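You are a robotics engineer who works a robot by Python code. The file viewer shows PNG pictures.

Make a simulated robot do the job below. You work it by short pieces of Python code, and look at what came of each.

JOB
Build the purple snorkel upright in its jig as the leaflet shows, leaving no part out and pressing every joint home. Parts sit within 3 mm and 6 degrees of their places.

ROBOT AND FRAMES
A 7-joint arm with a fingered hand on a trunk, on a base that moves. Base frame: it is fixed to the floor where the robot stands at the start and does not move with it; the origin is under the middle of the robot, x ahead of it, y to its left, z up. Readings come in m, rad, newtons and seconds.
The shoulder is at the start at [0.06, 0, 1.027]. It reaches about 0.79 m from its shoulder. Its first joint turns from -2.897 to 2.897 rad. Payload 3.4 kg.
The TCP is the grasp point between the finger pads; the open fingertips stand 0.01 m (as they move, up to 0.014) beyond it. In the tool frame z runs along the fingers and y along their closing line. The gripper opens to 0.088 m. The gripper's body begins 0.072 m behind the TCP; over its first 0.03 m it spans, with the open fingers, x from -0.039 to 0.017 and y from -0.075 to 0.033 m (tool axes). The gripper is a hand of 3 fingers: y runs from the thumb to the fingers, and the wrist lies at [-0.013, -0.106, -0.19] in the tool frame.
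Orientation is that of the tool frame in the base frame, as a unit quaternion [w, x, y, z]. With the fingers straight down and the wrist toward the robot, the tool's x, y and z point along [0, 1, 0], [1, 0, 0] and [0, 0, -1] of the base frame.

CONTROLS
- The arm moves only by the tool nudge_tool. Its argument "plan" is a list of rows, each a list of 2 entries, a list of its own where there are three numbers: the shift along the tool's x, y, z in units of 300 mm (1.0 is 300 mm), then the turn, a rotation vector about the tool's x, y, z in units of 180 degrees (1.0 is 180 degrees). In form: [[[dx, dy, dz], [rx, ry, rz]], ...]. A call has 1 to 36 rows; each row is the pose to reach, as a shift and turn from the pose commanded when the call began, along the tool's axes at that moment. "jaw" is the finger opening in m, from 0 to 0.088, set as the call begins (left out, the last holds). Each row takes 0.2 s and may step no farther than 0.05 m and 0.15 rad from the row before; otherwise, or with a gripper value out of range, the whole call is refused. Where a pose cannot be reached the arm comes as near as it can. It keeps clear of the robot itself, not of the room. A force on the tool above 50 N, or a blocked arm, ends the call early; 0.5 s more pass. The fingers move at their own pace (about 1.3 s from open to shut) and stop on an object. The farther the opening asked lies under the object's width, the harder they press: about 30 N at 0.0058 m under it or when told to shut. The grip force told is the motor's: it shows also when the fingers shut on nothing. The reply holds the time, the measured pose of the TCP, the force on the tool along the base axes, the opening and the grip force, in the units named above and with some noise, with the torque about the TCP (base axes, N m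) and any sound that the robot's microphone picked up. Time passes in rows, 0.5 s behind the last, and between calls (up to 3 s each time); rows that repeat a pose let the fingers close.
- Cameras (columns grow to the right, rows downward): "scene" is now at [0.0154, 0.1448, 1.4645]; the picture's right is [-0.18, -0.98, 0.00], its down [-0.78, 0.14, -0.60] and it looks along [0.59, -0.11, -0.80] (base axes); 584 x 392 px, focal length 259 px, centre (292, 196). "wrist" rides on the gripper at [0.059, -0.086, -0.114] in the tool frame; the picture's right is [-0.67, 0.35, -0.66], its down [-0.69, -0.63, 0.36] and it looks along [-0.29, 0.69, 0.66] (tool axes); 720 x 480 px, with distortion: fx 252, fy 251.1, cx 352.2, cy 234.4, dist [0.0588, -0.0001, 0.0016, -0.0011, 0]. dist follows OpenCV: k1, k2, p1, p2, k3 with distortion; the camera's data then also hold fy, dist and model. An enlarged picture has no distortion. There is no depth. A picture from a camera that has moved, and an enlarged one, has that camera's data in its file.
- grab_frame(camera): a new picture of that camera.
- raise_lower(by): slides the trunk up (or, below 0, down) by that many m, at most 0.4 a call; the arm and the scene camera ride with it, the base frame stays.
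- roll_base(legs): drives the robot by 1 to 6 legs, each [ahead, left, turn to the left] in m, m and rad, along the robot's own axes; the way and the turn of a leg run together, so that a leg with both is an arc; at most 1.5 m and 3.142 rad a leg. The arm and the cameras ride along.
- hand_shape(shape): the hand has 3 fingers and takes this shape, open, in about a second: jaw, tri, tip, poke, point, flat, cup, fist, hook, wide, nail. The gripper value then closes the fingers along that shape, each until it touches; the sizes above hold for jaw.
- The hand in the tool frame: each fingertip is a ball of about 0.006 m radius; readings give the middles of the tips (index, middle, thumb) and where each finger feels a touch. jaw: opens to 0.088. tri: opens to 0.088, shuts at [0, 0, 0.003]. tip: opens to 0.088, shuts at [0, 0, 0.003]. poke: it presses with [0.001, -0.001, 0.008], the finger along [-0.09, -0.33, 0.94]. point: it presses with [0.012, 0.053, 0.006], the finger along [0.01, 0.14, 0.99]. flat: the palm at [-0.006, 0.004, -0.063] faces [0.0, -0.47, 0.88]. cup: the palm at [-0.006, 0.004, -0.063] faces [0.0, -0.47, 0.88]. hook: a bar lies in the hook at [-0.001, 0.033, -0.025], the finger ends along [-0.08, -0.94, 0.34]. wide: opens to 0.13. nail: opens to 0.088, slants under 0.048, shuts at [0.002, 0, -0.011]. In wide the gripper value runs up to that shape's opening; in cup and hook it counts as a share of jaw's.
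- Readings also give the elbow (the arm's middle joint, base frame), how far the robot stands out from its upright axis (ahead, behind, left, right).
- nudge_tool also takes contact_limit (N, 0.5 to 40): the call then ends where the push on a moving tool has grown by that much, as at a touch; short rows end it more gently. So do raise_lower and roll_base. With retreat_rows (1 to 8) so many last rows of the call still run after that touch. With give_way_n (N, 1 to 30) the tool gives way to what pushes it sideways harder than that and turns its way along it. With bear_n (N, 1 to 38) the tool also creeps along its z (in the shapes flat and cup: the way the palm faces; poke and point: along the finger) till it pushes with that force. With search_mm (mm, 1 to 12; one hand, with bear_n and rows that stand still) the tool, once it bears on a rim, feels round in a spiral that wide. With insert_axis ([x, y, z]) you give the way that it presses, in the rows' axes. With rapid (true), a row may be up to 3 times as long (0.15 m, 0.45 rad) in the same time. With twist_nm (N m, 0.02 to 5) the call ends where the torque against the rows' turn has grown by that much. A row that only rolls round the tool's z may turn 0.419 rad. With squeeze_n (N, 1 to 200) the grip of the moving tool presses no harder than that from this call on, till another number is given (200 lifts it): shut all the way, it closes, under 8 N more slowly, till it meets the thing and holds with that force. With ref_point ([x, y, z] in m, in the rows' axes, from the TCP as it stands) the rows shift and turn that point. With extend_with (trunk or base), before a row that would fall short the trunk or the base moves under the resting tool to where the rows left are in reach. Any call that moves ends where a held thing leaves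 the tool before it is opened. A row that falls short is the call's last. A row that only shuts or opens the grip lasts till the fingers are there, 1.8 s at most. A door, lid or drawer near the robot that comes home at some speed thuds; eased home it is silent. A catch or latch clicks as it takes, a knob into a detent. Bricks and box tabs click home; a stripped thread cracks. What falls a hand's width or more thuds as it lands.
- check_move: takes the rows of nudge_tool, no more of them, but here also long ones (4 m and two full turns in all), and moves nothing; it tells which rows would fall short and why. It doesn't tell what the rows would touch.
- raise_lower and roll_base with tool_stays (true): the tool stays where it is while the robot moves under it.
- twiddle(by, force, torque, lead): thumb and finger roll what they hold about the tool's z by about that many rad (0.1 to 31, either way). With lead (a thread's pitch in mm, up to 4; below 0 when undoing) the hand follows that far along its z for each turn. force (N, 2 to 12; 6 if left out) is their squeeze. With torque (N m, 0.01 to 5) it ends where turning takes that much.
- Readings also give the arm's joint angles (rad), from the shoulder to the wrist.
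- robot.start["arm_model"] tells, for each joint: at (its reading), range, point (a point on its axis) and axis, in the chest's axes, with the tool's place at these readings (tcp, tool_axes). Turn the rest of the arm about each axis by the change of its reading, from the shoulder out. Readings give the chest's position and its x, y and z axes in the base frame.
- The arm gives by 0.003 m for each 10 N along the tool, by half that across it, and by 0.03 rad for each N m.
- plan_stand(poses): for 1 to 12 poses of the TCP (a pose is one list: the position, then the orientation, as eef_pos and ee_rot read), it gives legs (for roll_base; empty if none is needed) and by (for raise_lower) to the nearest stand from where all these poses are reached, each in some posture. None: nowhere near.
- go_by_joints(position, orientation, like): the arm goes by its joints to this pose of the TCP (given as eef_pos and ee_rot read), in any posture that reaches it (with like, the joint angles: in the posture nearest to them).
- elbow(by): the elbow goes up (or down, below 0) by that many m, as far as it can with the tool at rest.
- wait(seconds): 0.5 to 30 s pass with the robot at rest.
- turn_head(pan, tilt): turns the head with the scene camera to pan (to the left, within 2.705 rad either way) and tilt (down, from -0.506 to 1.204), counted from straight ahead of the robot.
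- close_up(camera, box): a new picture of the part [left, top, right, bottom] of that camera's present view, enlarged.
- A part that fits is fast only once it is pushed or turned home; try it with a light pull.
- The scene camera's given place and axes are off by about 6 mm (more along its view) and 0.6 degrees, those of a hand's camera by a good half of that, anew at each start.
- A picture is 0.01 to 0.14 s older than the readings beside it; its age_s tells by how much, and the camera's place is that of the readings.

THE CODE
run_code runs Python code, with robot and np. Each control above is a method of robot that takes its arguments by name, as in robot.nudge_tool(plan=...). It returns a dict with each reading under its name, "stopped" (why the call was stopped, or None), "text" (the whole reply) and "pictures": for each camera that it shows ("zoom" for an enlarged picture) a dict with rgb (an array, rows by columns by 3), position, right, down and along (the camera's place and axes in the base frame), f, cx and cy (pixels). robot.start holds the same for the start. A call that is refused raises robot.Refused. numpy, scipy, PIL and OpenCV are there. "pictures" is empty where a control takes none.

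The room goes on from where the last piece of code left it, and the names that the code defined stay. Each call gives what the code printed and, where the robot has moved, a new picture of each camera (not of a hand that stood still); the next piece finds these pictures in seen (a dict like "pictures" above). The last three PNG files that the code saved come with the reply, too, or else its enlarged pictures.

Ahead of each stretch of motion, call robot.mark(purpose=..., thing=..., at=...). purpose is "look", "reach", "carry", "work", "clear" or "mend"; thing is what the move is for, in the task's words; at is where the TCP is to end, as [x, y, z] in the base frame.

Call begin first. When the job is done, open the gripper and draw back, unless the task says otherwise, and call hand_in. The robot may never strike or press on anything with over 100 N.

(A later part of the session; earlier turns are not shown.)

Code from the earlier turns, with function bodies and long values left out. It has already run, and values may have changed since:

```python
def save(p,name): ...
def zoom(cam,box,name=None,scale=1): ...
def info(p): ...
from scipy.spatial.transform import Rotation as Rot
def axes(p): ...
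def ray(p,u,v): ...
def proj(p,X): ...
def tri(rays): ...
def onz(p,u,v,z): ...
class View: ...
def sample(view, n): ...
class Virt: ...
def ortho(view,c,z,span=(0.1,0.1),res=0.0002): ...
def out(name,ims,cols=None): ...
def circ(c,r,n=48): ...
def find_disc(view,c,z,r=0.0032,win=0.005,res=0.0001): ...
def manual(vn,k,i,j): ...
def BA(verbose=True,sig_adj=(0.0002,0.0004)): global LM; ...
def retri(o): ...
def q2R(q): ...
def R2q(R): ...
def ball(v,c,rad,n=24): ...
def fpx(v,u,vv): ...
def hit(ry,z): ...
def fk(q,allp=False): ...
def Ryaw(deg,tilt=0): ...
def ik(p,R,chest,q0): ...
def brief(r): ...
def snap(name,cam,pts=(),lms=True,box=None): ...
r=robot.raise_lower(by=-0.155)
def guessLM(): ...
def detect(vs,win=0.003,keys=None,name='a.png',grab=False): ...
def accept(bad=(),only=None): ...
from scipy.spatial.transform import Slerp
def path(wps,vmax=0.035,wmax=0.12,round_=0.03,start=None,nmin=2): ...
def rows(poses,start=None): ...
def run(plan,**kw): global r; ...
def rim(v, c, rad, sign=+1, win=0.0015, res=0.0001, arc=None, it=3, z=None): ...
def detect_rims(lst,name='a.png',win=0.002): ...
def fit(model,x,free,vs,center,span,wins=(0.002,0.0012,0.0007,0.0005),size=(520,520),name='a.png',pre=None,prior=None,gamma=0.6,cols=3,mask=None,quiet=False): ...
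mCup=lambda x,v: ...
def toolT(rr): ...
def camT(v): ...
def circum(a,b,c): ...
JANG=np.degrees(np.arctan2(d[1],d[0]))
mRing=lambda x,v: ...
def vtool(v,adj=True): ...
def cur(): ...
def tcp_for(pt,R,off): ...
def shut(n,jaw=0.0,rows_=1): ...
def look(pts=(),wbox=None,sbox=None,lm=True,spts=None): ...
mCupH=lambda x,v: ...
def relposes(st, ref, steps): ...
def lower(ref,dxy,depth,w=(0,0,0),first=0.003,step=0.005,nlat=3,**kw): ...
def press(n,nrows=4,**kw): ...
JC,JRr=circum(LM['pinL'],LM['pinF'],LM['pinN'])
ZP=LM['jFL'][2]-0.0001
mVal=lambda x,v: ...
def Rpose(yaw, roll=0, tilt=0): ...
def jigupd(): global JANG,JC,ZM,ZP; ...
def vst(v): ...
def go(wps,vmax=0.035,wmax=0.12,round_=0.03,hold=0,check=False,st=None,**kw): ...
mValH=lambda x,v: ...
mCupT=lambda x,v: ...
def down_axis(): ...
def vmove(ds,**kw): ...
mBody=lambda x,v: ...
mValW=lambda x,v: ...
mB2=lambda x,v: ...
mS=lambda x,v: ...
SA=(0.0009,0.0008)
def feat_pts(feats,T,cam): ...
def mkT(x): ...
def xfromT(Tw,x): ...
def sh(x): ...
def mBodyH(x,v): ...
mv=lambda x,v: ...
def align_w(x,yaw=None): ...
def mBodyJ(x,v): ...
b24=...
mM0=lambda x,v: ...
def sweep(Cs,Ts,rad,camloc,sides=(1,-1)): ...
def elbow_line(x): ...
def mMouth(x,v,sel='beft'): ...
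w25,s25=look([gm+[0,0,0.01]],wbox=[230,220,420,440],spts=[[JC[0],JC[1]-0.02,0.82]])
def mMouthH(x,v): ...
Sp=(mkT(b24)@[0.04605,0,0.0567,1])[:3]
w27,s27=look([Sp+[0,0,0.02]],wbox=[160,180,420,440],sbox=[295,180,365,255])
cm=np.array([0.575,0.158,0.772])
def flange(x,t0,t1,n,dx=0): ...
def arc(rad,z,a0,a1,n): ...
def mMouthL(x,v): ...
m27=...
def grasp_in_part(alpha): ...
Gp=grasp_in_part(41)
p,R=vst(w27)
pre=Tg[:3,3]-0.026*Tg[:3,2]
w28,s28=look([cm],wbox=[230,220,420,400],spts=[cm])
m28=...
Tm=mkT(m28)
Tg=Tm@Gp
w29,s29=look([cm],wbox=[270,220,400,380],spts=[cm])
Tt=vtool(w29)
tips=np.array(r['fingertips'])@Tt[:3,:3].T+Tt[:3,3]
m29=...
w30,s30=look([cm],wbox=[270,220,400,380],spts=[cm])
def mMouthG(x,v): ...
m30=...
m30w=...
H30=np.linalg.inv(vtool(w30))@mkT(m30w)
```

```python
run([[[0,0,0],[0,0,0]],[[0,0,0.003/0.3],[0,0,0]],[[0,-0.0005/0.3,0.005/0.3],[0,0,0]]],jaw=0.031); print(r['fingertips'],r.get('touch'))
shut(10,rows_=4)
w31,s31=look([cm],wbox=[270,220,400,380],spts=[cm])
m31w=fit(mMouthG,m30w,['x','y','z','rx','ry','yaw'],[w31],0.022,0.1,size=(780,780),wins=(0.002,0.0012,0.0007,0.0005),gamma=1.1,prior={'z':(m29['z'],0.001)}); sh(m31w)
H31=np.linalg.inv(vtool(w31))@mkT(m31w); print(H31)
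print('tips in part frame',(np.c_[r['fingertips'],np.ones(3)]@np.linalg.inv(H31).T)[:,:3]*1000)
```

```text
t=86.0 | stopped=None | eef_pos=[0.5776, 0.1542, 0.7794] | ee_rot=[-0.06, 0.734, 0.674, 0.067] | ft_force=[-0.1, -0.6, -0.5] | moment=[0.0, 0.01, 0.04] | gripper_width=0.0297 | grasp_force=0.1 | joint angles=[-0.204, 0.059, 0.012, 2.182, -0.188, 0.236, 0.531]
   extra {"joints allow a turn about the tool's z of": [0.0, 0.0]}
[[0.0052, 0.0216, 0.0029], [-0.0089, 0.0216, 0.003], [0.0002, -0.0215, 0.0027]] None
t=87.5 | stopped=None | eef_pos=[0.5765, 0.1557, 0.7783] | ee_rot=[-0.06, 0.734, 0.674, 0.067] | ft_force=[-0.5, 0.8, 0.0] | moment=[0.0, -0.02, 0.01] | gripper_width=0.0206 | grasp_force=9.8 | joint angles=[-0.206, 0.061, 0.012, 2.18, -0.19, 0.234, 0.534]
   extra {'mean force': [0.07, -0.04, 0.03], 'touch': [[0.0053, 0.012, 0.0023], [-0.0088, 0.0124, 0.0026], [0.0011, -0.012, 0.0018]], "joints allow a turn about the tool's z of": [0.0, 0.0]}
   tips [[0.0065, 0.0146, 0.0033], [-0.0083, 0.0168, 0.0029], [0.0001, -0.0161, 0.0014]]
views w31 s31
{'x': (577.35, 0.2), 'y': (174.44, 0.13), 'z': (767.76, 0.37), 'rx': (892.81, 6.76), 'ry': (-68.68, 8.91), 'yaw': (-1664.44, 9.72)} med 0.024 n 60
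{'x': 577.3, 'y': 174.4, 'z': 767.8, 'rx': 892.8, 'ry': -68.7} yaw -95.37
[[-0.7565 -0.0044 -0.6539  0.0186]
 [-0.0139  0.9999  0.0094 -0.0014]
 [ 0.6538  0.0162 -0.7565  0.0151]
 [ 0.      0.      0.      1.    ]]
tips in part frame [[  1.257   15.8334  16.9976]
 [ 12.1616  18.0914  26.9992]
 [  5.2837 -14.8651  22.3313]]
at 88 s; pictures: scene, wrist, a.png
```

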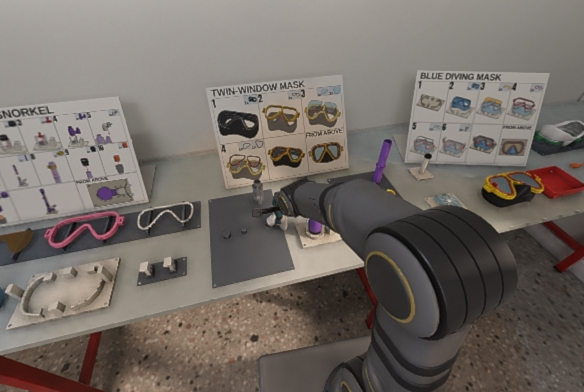

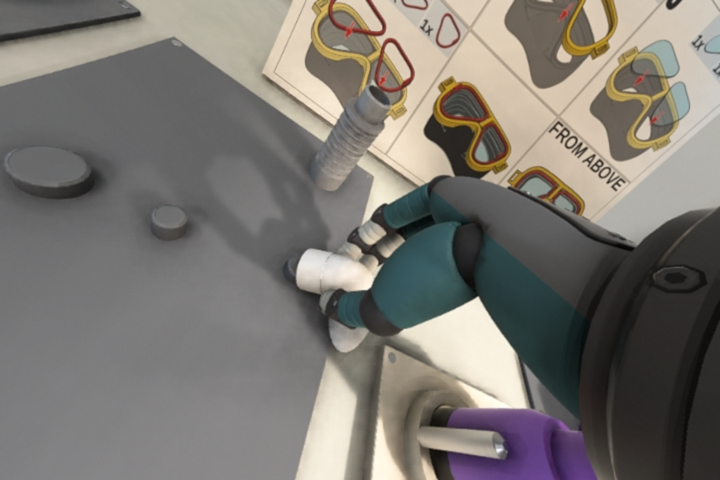

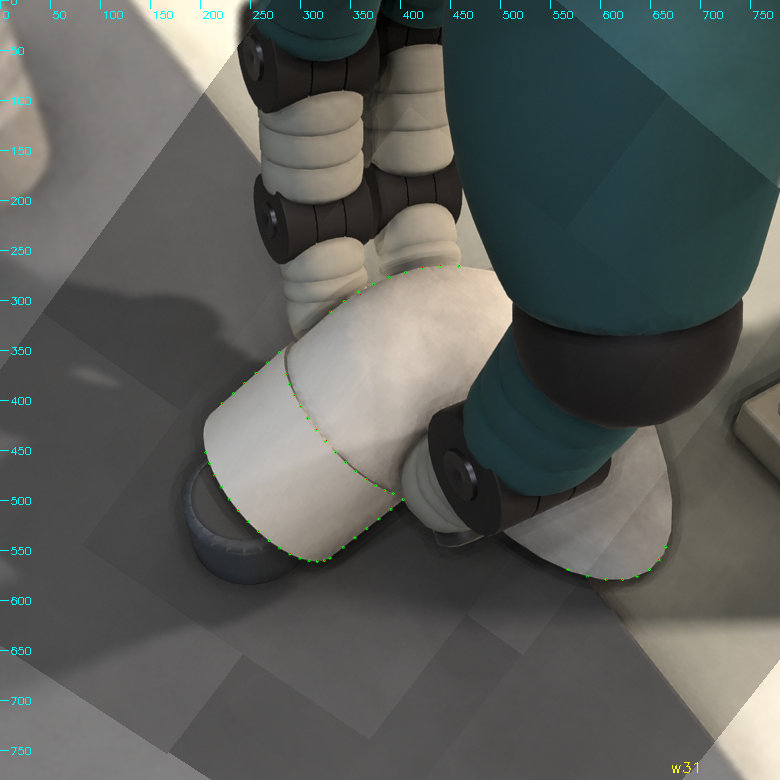

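```python
Tgoal=mkT(dict(x=Sp[0],y=Sp[1],z=Sp[2]+0.007,yaw=np.radians(JANG))); Ttool=Tgoal@np.linalg.inv(H31); pa,Ra=Ttool[:3,3],Ttool[:3,:3]
robot.mark(purpose="carry",thing="white mouthpiece (step 5) onto the small spigot",at=(pa-[0,0,0.019]).tolist())
p,R=cur(); Rh=Slerp([0,1],Rot.from_matrix([R,Ra]))(0.45).as_matrix()
go([(p+[0,-0.005,0.02],R),(np.r_[p[0],p[1]-0.012,0.893],Rh),(np.r_[pa[:2],0.893],Ra),(pa,Ra)],vmax=0.02,wmax=0.09,round_=0.016,st=(p,R))
print(r['fingertips'])
w32,s32=look([Sp+[0,0,0.01]],wbox=[180,180,420,400],sbox=[295,180,365,255])
detect([w32],keys=['j','pin','r'],name='b.png',grab=True,win=0.003)
out('a.png',[Virt(v,Sp+[0,0,0.01],0.12,(780,780)).show(gamma=0.9,grid=50) for v in (s32,w32)])
```

```text
t=91.7 | stopped=None | eef_pos=[0.5341, 0.0107, 0.8586] | ee_rot=[0.264, 0.628, 0.695, -0.229] | ft_force=[0.1, 0.6, -0.9] | moment=[-0.04, 0.01, 0.0] | gripper_width=0.0206 | grasp_force=10.3 | joint angles=[-0.127, -0.218, 0.11, 2.306, -1.143, 0.696, 0.688]
   extra {'touch': [[0.0049, 0.0121, 0.0029], [-0.0094, 0.0117, 0.0028], [0.0003, -0.0123, 0.0023]], "joints allow a turn about the tool's z of": [2.443, -3.316]}
   now [0.5351 0.0109 0.859 ] err mm [ 1.   0.5 -0.2] mrad [ 1.2 -0.6  4.5]
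[[0.0065, 0.0146, 0.0033], [-0.0083, 0.0168, 0.0029], [0.0001, -0.0161, 0.0014]]
views w32 s32
at 92 s; pictures: scene, wrist, b.png, a.png
```

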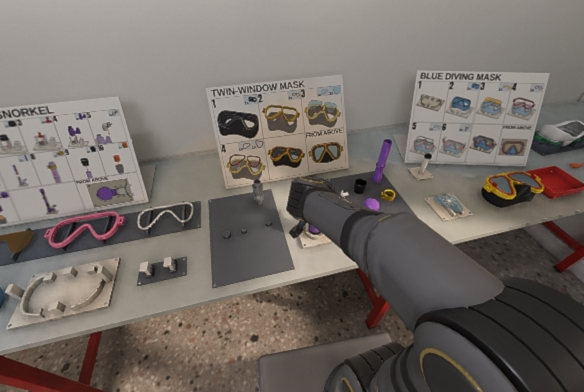

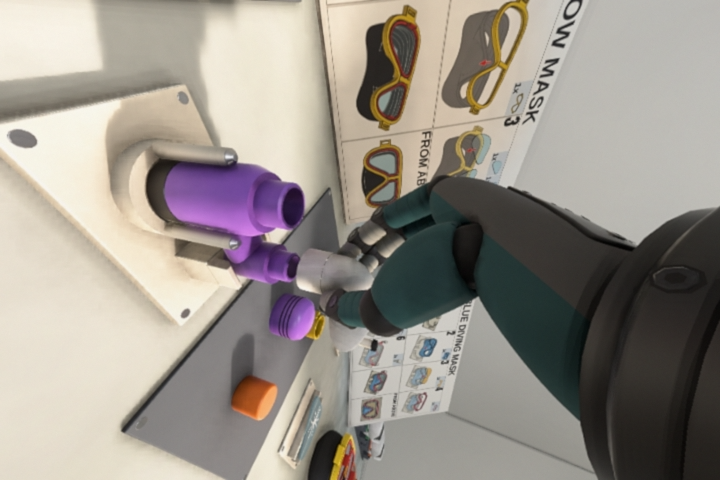

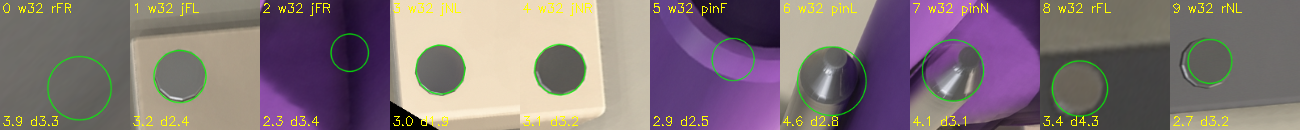

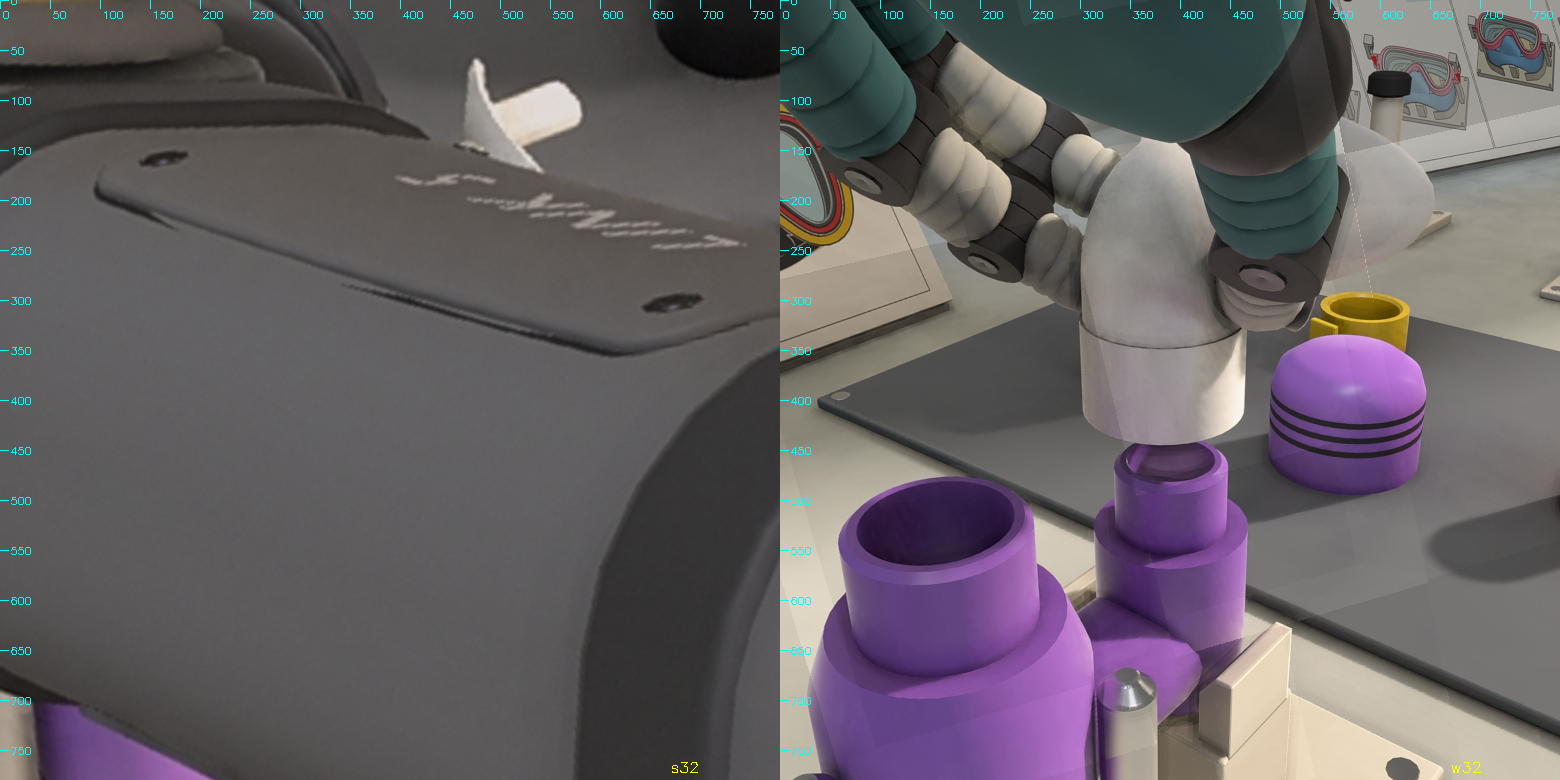

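```python
accept(only=[1,3,4,7,8]); BA(sig_adj=SA); jigupd()
def mBodyK(x,v):
    return [('circ',0.0092,0.0688,-180,180),('limb',0.0115,0.057,0.066,5),('circ',0.0115,0.0548,-50,50),('circ',0.018,0.0108,-30,30),
            ('at',0.04605,0,0),('circ',0.007,0.0567,-140,140),('limb',0.009,0.047,0.054,5),('limb',0.01246,0.03,0.043,8,(1,)),('circ',0.009,0.0447,-50,50),('circ',0.01246,0.0447,-70,70)]
b32=fit(mBodyK,dict(b24,x=JC[0],y=JC[1],z=ZP+0.0108,rx=0,ry=0),['x','y','z','rx','ry','yaw'],[s25,w32],0.045,0.12,size=(780,780),wins=(0.0012,0.0007,0.0005),name='b.png',mask={'s25':[(520,0,780,330)]}); sh(b32)
Sp=(mkT(b32)@[0.04605,0,0.0567,1])[:3]; print(Sp)
def mMouthU(x,v):
    cam=(np.linalg.inv(mkT(x))@np.r_[v.pose()[0],1])[:3]; m=[]
    if v.cam=='wrist':
        Cs,Ts=elbow_line(x); m+=sweep(Cs[:8],Ts[:8],x['rt'],cam,(1,))
        m+=[('limb',x['R'],0.002,0.013,7),('circ',x['R'],0.0003,-75,75),('circ',x['R'],x['hc'],-80,60)]
        m+=flange(x,135,215,12)
    else:
        xs=np.linspace(x['Lt']-0.009,x['Lt']-0.003,6); m+=sweep(np.c_[xs,0*xs+x['yt'],0*xs+x['zt']],np.tile([1,0,0],(6,1)),x['rb'],cam)
        m+=flange(x,10,65,8,dx=0.0005)
    return m
x0=xfromT(vtool(w32)@H31,m31w); sh(x0)
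m32=fit(mMouthU,x0,['x','y','z','rx','ry','yaw'],[s32,w32],0.022,0.1,size=(780,780),wins=(0.0015,0.001,0.0006,0.0004),gamma=1.0); sh(m32)
```

```text
cost 124.2 n 437
scene [ 2.4121  0.7315 -5.4121 11.7468 16.4499 12.1551] sd [0.7 1.1 1.2 0.6 1.  0.9]
wrist [ 0.7208  1.2496  4.6317 -1.5795 -5.1193  6.3796] sd [0.9 0.6 0.8 0.9 0.5 0.8]
{'jig': np.float64(0.7588), 'mat': np.float64(0.755), 'mj': np.float64(0.7586), 'pin': np.float64(0.8121), 'qj': np.float64(0.754)}
jFL [0.5588 0.1002 0.7587] [0.6 0.5 1.2]
jFR [ 0.5682 -0.0114  0.7588] [0.6 0.6 1.2]
jNL [0.491  0.0944 0.7588] [0.5 0.5 1.2]
jNR [ 0.5005 -0.0172  0.7588] [0.6 0.5 1.2]
pinF [0.547  0.0471 0.8121] [0.6 0.5 1.2]
pinL [0.5262 0.0818 0.8121] [0.6 0.5 1.2]
pinN [0.5116 0.0441 0.812 ] [0.6 0.5 1.2]
worst [(('s1', 'lNR'), [0.41, 0.31]), (('s22', 'pinN'), [-0.03, 0.49]), (('w22', 'pinN'), [-0.48, 0.07]), (('s2', 'rNL'), [0.19, 0.33]), (('w32', 'pinN'), [-0.25, 0.25]), (('s3', 'pinN'), [0.18, -0.29])]
w26 [-1.44 -0.95  0.2   0.15  0.11  0.82]
w27 [ 0.14 -0.01  0.22 -0.05  0.17  0.33]
w28 [ 0.25  0.21 -0.35 -0.   -0.52 -0.44]
w3 [-0.71 -0.05  0.33 -0.85  0.72  0.73]
w32 [ 0.75  0.74 -0.16  0.1  -0.23  0.94]
w4 [-0.35 -0.03  0.14 -0.2   0.08  0.92]
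w7 [ 0.28  0.57  0.03  0.51 -0.41  0.35]
w8 [ 0.08 -0.46 -0.28 -0.25  0.05  1.33]
JC [0.5281 0.0594] ZP 0.7586 ZM 0.7547 ang -85.16
{'x': (527.3, 0.16), 'y': (59.73, 0.11), 'z': (770.27, 0.09), 'rx': (1.36, 1.16), 'ry': (0.3, 2.55), 'yaw': (-1486.35, 1.5)} med 0.073 n 291
{'x': 527.3, 'y': 59.7, 'z': 770.3, 'rx': 1.4, 'ry': 0.3} yaw -85.16
[0.5312 0.0138 0.8269]
{'x': 533.2, 'y': 14.5, 'z': 836.2, 'rx': 2.0, 'ry': -0.9} yaw -84.82
{'x': (533.2, 0.15), 'y': (13.18, 0.19), 'z': (835.07, 0.11), 'rx': (-1.76, 4.21), 'ry': (-6.35, 5.08), 'yaw': (-1475.1, 5.1)} med 0.051 n 94
{'x': 533.2, 'y': 13.2, 'z': 835.1, 'rx': -1.8, 'ry': -6.4} yaw -84.52
at 92 s; pictures: b.png, a.png
```

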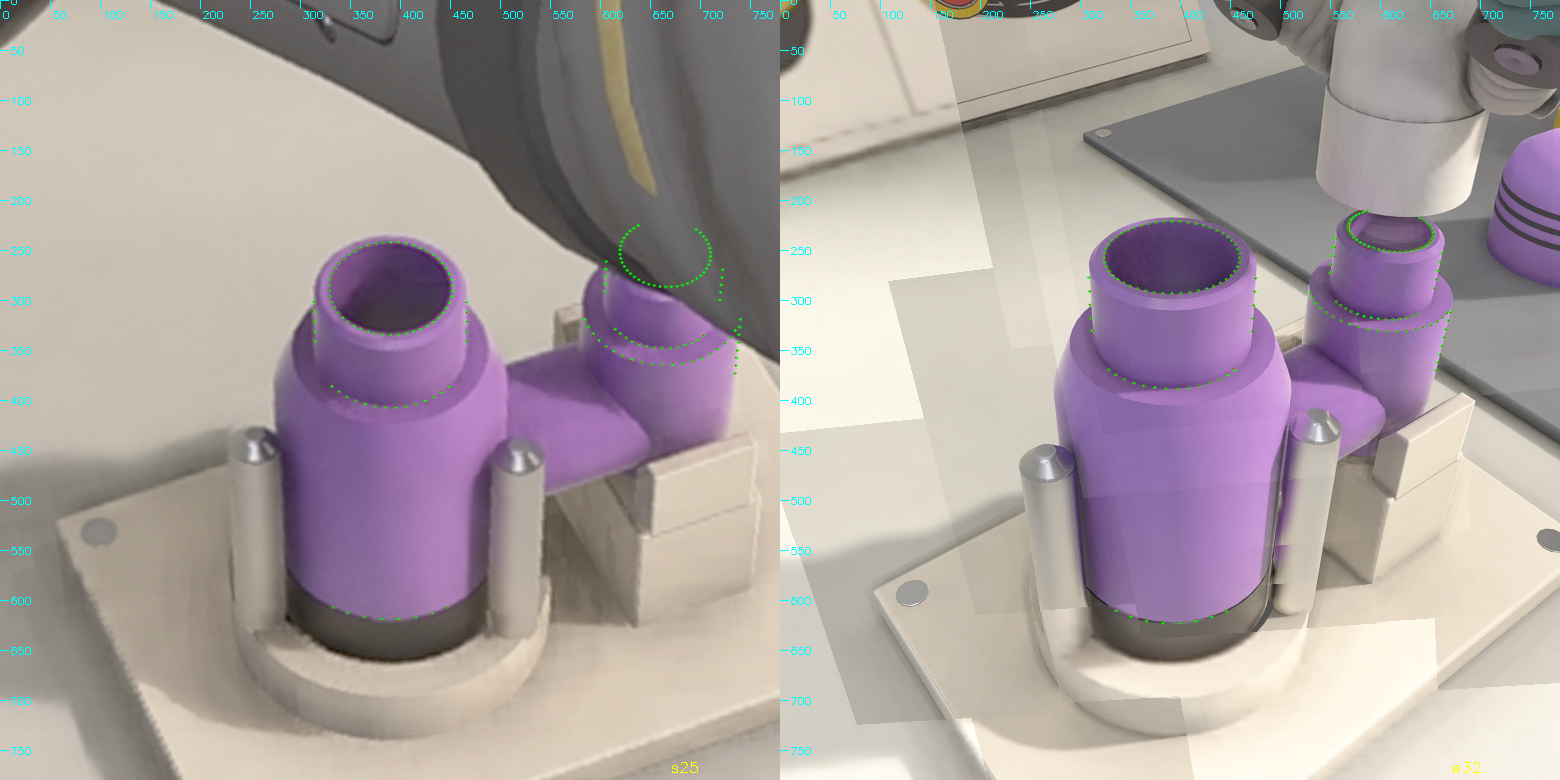

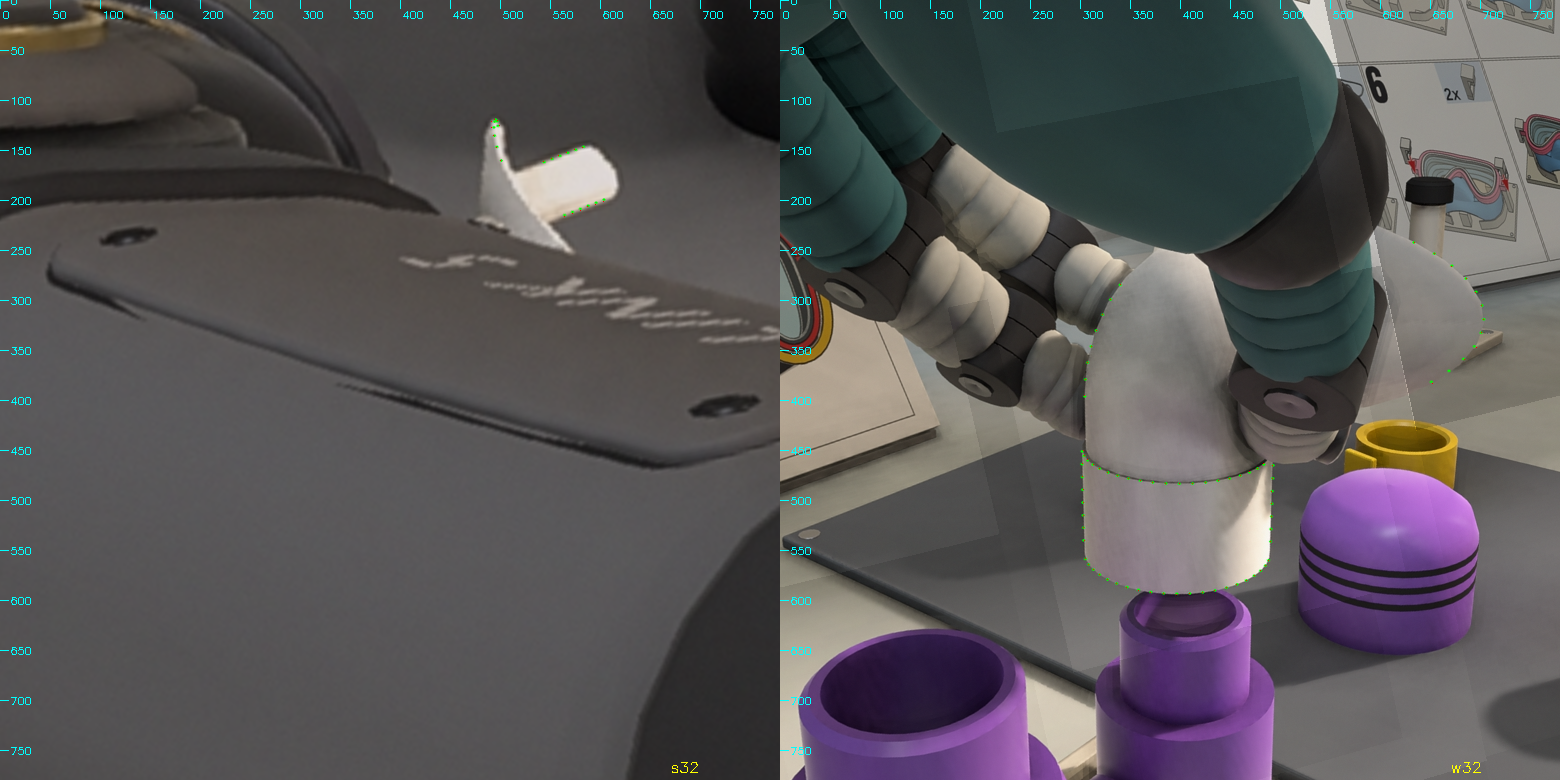

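```python
ref=np.array([m32['x'],m32['y'],m32['z']]); w=align_w(m32,np.radians(JANG))
lower(ref,(Sp-ref)[:2],ref[2]-Sp[2]+0.012+0.002,w=w,contact_limit=5,step=0.003,first=0.002)
print(r['fingertips'])
w33,s33=look([Sp+[0,0,0.0]],wbox=[200,180,420,400],sbox=[320,180,365,225])
detect([w33],keys=['j','pinN','rFL'],name='b.png',grab=True,win=0.002)
out('a.png',[Virt(w33,Sp+[0,0,0.0],0.09,(780,780)).show(gamma=0.9,grid=50)])
```

```text
t=94.1 | stopped=stopped in row 9: the force on the tool changed by as much as was asked; the commanded pose now lies on the row's line, as far along as the tool got | eef_pos=[0.5325, 0.0121, 0.8468] | ee_rot=[0.259, 0.631, 0.694, -0.233] | ft_force=[-0.2, 0.2, 0.5] | moment=[0.02, 0.02, -0.01] | gripper_width=0.0194 | grasp_force=10.6 | joint angles=[-0.122, -0.194, 0.12, 2.323, -1.176, 0.691, 0.744]
   extra {'touch': [[0.0048, 0.0118, 0.0028], [-0.009, 0.0115, 0.0037], [-0.0002, -0.0121, 0.0018]], "joints allow a turn about the tool's z of": [2.443, -3.491], 'stopped in row 9': "the force on the tool changed by as much as was asked; the commanded pose now lies on the row's line, as far along as the tool got"}
   moved mm [ -1.4   2.  -12.2] planned [ -1.9   0.5 -22.2]
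    ["stopped in row 9: the force on the tool changed by as much as was asked; the commanded pose now lies on the row's line, as far along as the tool got"]
[[0.0057, 0.0149, 0.0038], [-0.0083, 0.0168, 0.0029], [0.0001, -0.0161, 0.0014]]
views w33 s33
at 94 s; pictures: scene, wrist, b.png, a.png
```

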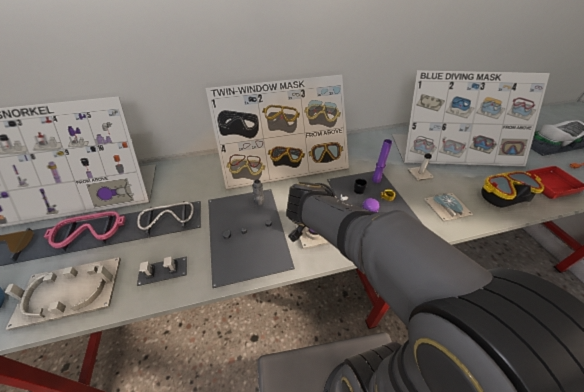

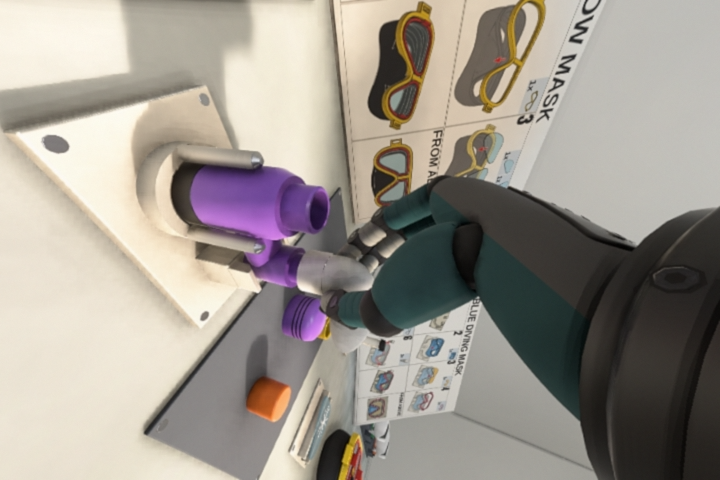

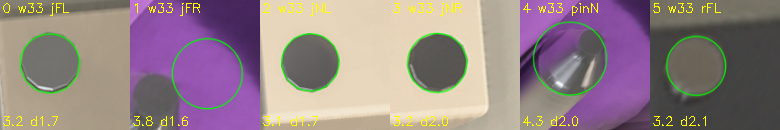

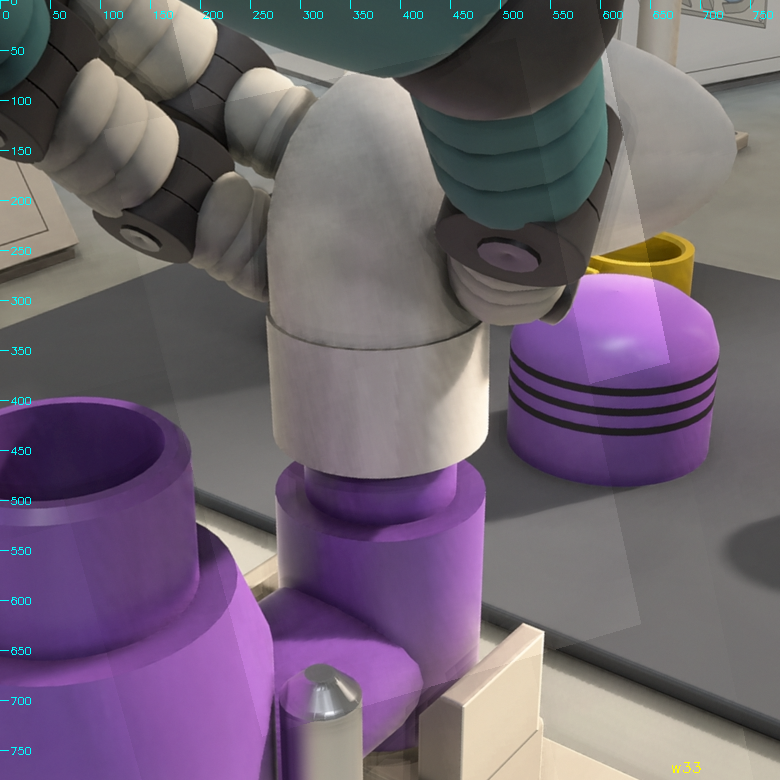

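```python
accept(only=[0,2,3,5]); BA(sig_adj=SA,verbose=False); jigupd()
b33=fit(mBodyK,b32,['x','y','z','rx','ry','yaw'],[w33],0.045,0.12,wins=(0.0008,0.0005),name=None,prior={'z':(b32['z'],0.0003)}); sh(b33)
Sp=(mkT(b33)@[0.04605,0,0.0567,1])[:3]; print(Sp)
x0=xfromT(vtool(w33)@np.linalg.inv(vtool(w32))@mkT(m32),m32); sh(x0)
m33=fit(mMouthU,x0,['x','y','z','rx','ry','yaw'],[s33,w33],0.022,0.1,size=(780,780),wins=(0.0015,0.001,0.0006,0.0004),gamma=1.0); sh(m33)
```

```text
JC [0.5282 0.0595] ZP 0.7578 ZM 0.7538 ang -85.13
{'x': (528.11, 0.19), 'y': (59.39, 0.15), 'z': (769.44, 0.12), 'rx': (0.25, 1.46), 'ry': (-4.07, 3.3), 'yaw': (-1497.15, 2.25)} med 0.061 n 157
{'x': 528.1, 'y': 59.4, 'z': 769.4, 'rx': 0.2, 'ry': -4.1} yaw -85.78
[0.5313 0.0135 0.8261]
{'x': 531.4, 'y': 14.1, 'z': 822.4, 'rx': -0.7, 'ry': 2.6} yaw -85.03
{'x': (531.19, 0.15), 'y': (13.62, 0.21), 'z': (821.86, 0.12), 'rx': (-10.37, 4.53), 'ry': (16.02, 5.05), 'yaw': (-1487.14, 5.58)} med 0.049 n 94
{'x': 531.2, 'y': 13.6, 'z': 821.9, 'rx': -10.4, 'ry': 16.0} yaw -85.21
at 94 s; pictures: a.png
```

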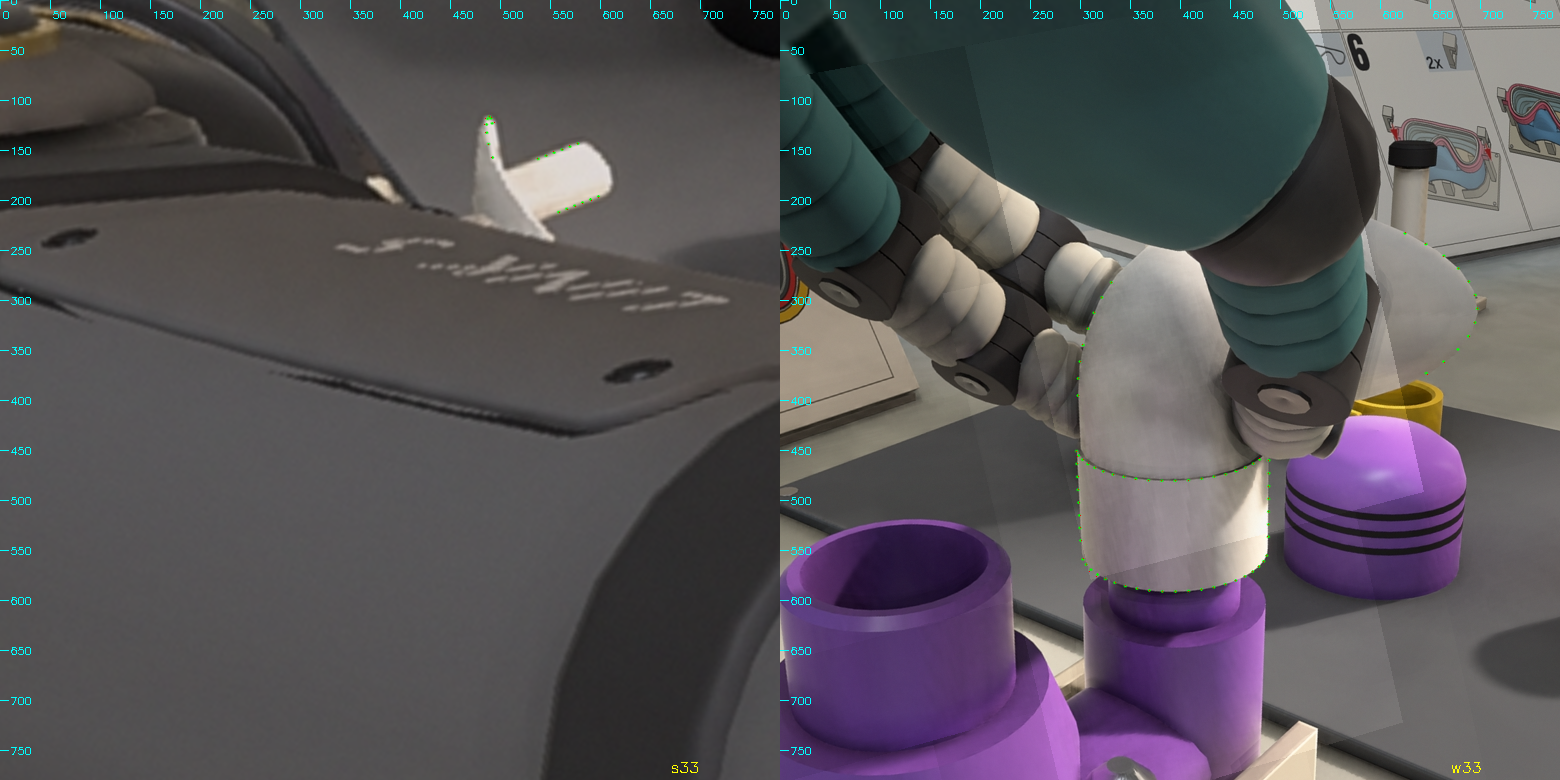

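```python
robot.mark(purpose="work",thing="white mouthpiece (step 5), press home",at=(cur()[0]-[0,0,0.008]).tolist())
press(18,nrows=8,insert_axis=down_axis(),squeeze_n=16); print(r['fingertips'])
w34,s34=look([Sp+[0,0,0.0]],wbox=[200,180,420,400],sbox=[320,180,365,225])
detect([w34],keys=['j','rFL'],name='b.png',grab=True,win=0.003)
out('a.png',[Virt(w34,Sp+[0,0,0.0],0.09,(780,780)).show(gamma=0.9,grid=50)])
```

```text
t=95.8 | stopped=None | eef_pos=[0.5325, 0.013, 0.8397] | ee_rot=[0.264, 0.631, 0.692, -0.232] | ft_force=[1.3, -1.1, 16.8] | moment=[-0.04, 0.01, -0.01] | gripper_width=0.0193 | grasp_force=15.9 | joint angles=[-0.119, -0.18, 0.131, 2.34, -1.225, 0.686, 0.805]
   extra {'mean force': [1.3, -0.39, 11.03], 'touch': [[0.0031, 0.0126, 0.0028], [-0.0083, 0.013, 0.0031], [-0.0013, -0.012, 0.0016]], "joints allow a turn about the tool's z of": [2.443, -3.491]}
   moved mm [ 0.3 -0.6 -6.7]
    ['mean force: [1.3, -0.39, 11.03]', 'touch: [[0.0031, 0.0126, 0.0028], [-0.0083, 0.013, 0.0031], [-0.0013, -0.012, 0.0016]]', "joints allow a turn about the tool's z of: [2.443, -3.491]"]
[[0.0038, 0.0153, 0.0032], [-0.0083, 0.0168, 0.0029], [-0.0021, -0.0147, 0.0022]]
views w34 s34
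at 96 s; pictures: scene, wrist, b.png, a.png
```

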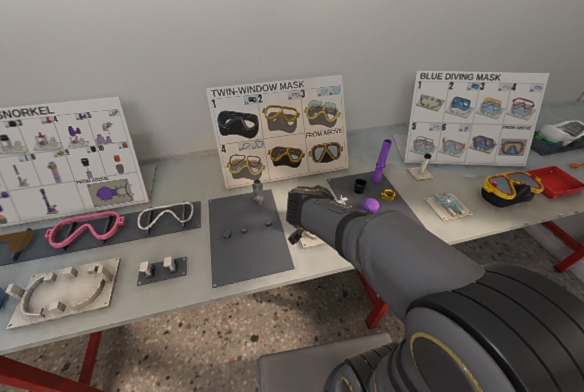

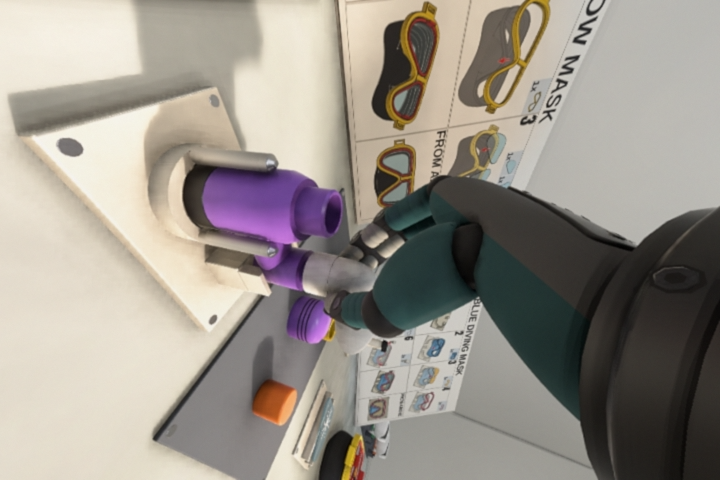

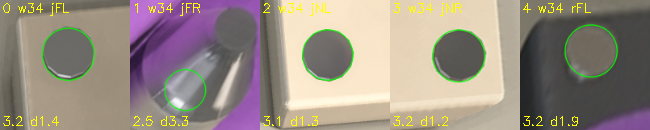

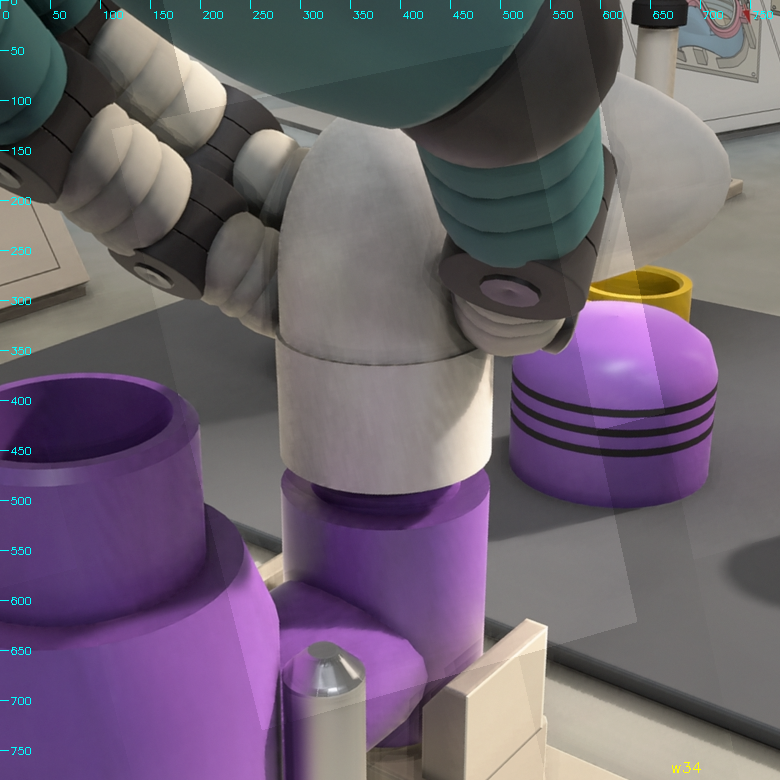

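```python
accept(only=[0,2,3,4]); BA(sig_adj=SA,verbose=False); jigupd()
def mBodyK2(x,v):
    return [('circ',0.0092,0.0688,-180,180),('limb',0.0115,0.057,0.066,5),('circ',0.0115,0.0548,-50,50),('circ',0.018,0.0108,-30,30),
            ('at',0.04605,0,0),('limb',0.01246,0.03,0.043,8),('circ',0.01246,0.0447,-70,70)]
b34=fit(mBodyK2,b33,['x','y','z','rx','ry','yaw'],[w34],0.045,0.12,size=(780,780),wins=(0.001,0.0008,0.0005),name='b.png',prior={'z':(b33['z'],0.0005)}); sh(b34)
Sp=(mkT(b34)@[0.04605,0,0.0567,1])[:3]; print(Sp)
m34=fit(mMouthU,dict(m33,z=m33['z']-0.0037),['x','y','z','rx','ry','yaw'],[s34,w34],0.022,0.1,size=(780,780),wins=(0.0015,0.001,0.0006,0.0004),gamma=1.0); sh(m34); print('gap',m34['z']-(Sp[2]-0.012))
```

```text
JC [0.5283 0.0594] ZP 0.758 ZM 0.754 ang -85.13
{'x': (528.3, 0.16), 'y': (59.23, 0.14), 'z': (769.41, 0.09), 'rx': (2.31, 1.53), 'ry': (-6.67, 2.99), 'yaw': (-1495.95, 2.33)} med 0.003 n 118
{'x': 528.3, 'y': 59.2, 'z': 769.4, 'rx': 2.3, 'ry': -6.7} yaw -85.71
[0.5314 0.0132 0.826 ]
{'x': (531.51, 0.14), 'y': (13.09, 0.16), 'z': (818.02, 0.1), 'rx': (6.27, 3.85), 'ry': (14.24, 4.24), 'yaw': (-1468.19, 4.03)} med 0.048 n 93
{'x': 531.5, 'y': 13.1, 'z': 818.0, 'rx': 6.3, 'ry': 14.2} yaw -84.12
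gap 0.003990122679824903
at 96 s; pictures: b.png, a.png
```

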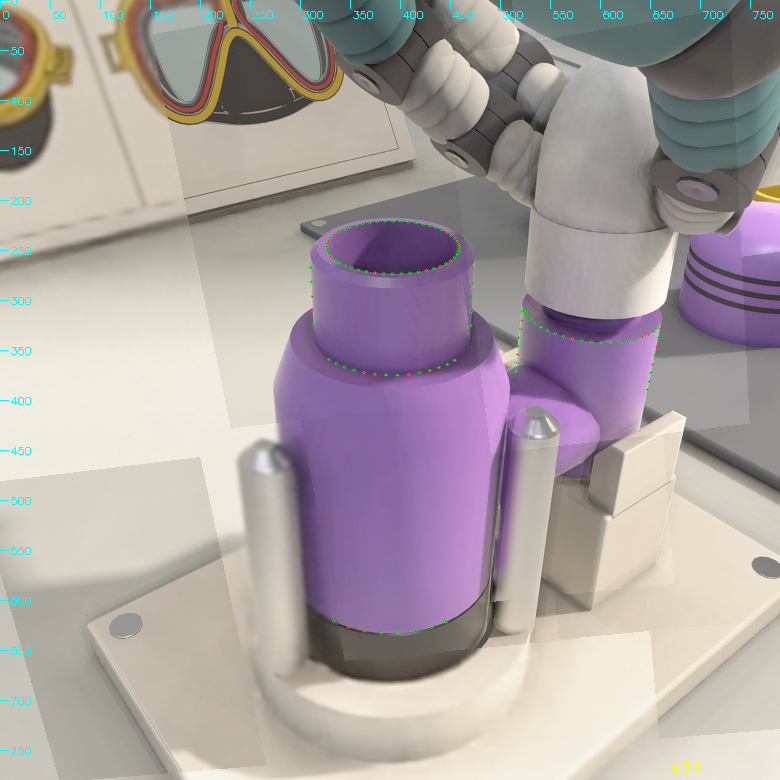

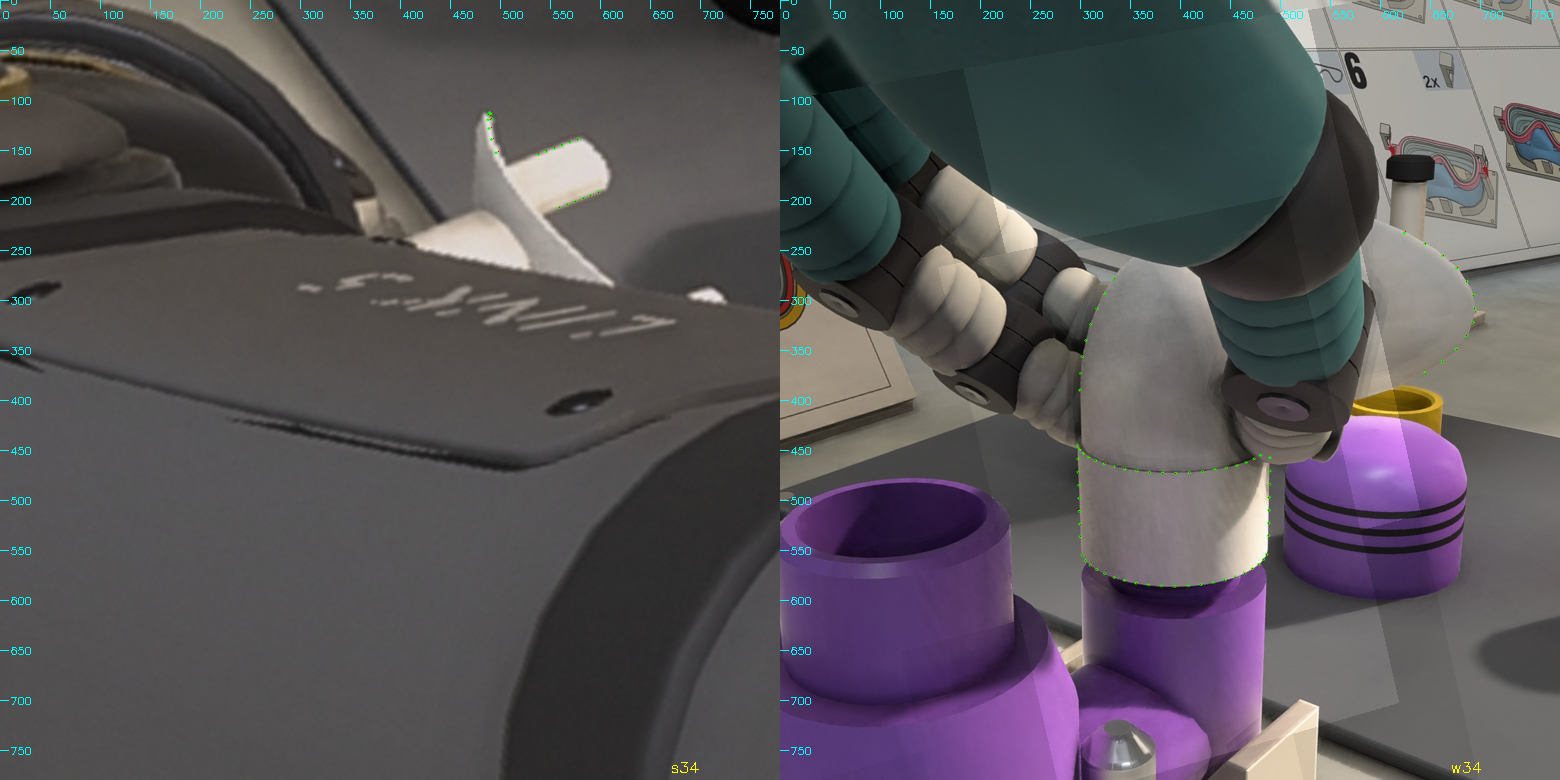

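```python
press(27,nrows=7,insert_axis=down_axis(),squeeze_n=24); print(r['fingertips'])
w35,s35=look([Sp+[0,0,0.0]],wbox=[200,180,420,400],sbox=[320,180,365,225])
detect([w35],keys=['j','rFL'],name='b.png',grab=True,win=0.003)
out('a.png',[Virt(w35,Sp+[0,0,0.0],0.09,(780,780)).show(gamma=0.9,grid=50)])
```

```text
t=97.5 | stopped=None | eef_pos=[0.5332, 0.0144, 0.8339] | ee_rot=[0.266, 0.633, 0.69, -0.23] | ft_force=[0.7, 0.1, 25.6] | moment=[-0.07, -0.16, -0.05] | gripper_width=0.0178 | grasp_force=24.0 | joint angles=[-0.115, -0.164, 0.138, 2.349, -1.262, 0.681, 0.852]
   extra {'mean force': [2.18, -0.16, 20.06], 'touch': [[0.0049, 0.0116, 0.0024], [-0.01, 0.0129, 0.0032], [-0.0036, -0.0113, 0.0013]], "joints allow a turn about the tool's z of": [2.443, -3.491], 'heard': 'snap'}
   moved mm [ 1.7  1.2 -5.8]
    ['mean force: [2.18, -0.16, 20.06]', 'touch: [[0.0049, 0.0116, 0.0024], [-0.01, 0.0129, 0.0032], [-0.0036, -0.0113, 0.0013]]', "joints allow a turn about the tool's z of: [2.443, -3.491]", 'heard: snap']
[[0.0053, 0.0141, 0.0029], [-0.0083, 0.0168, 0.0029], [-0.0052, -0.0148, 0.0013]]
views w35 s35
at 97 s; pictures: scene, wrist, b.png, a.png
```

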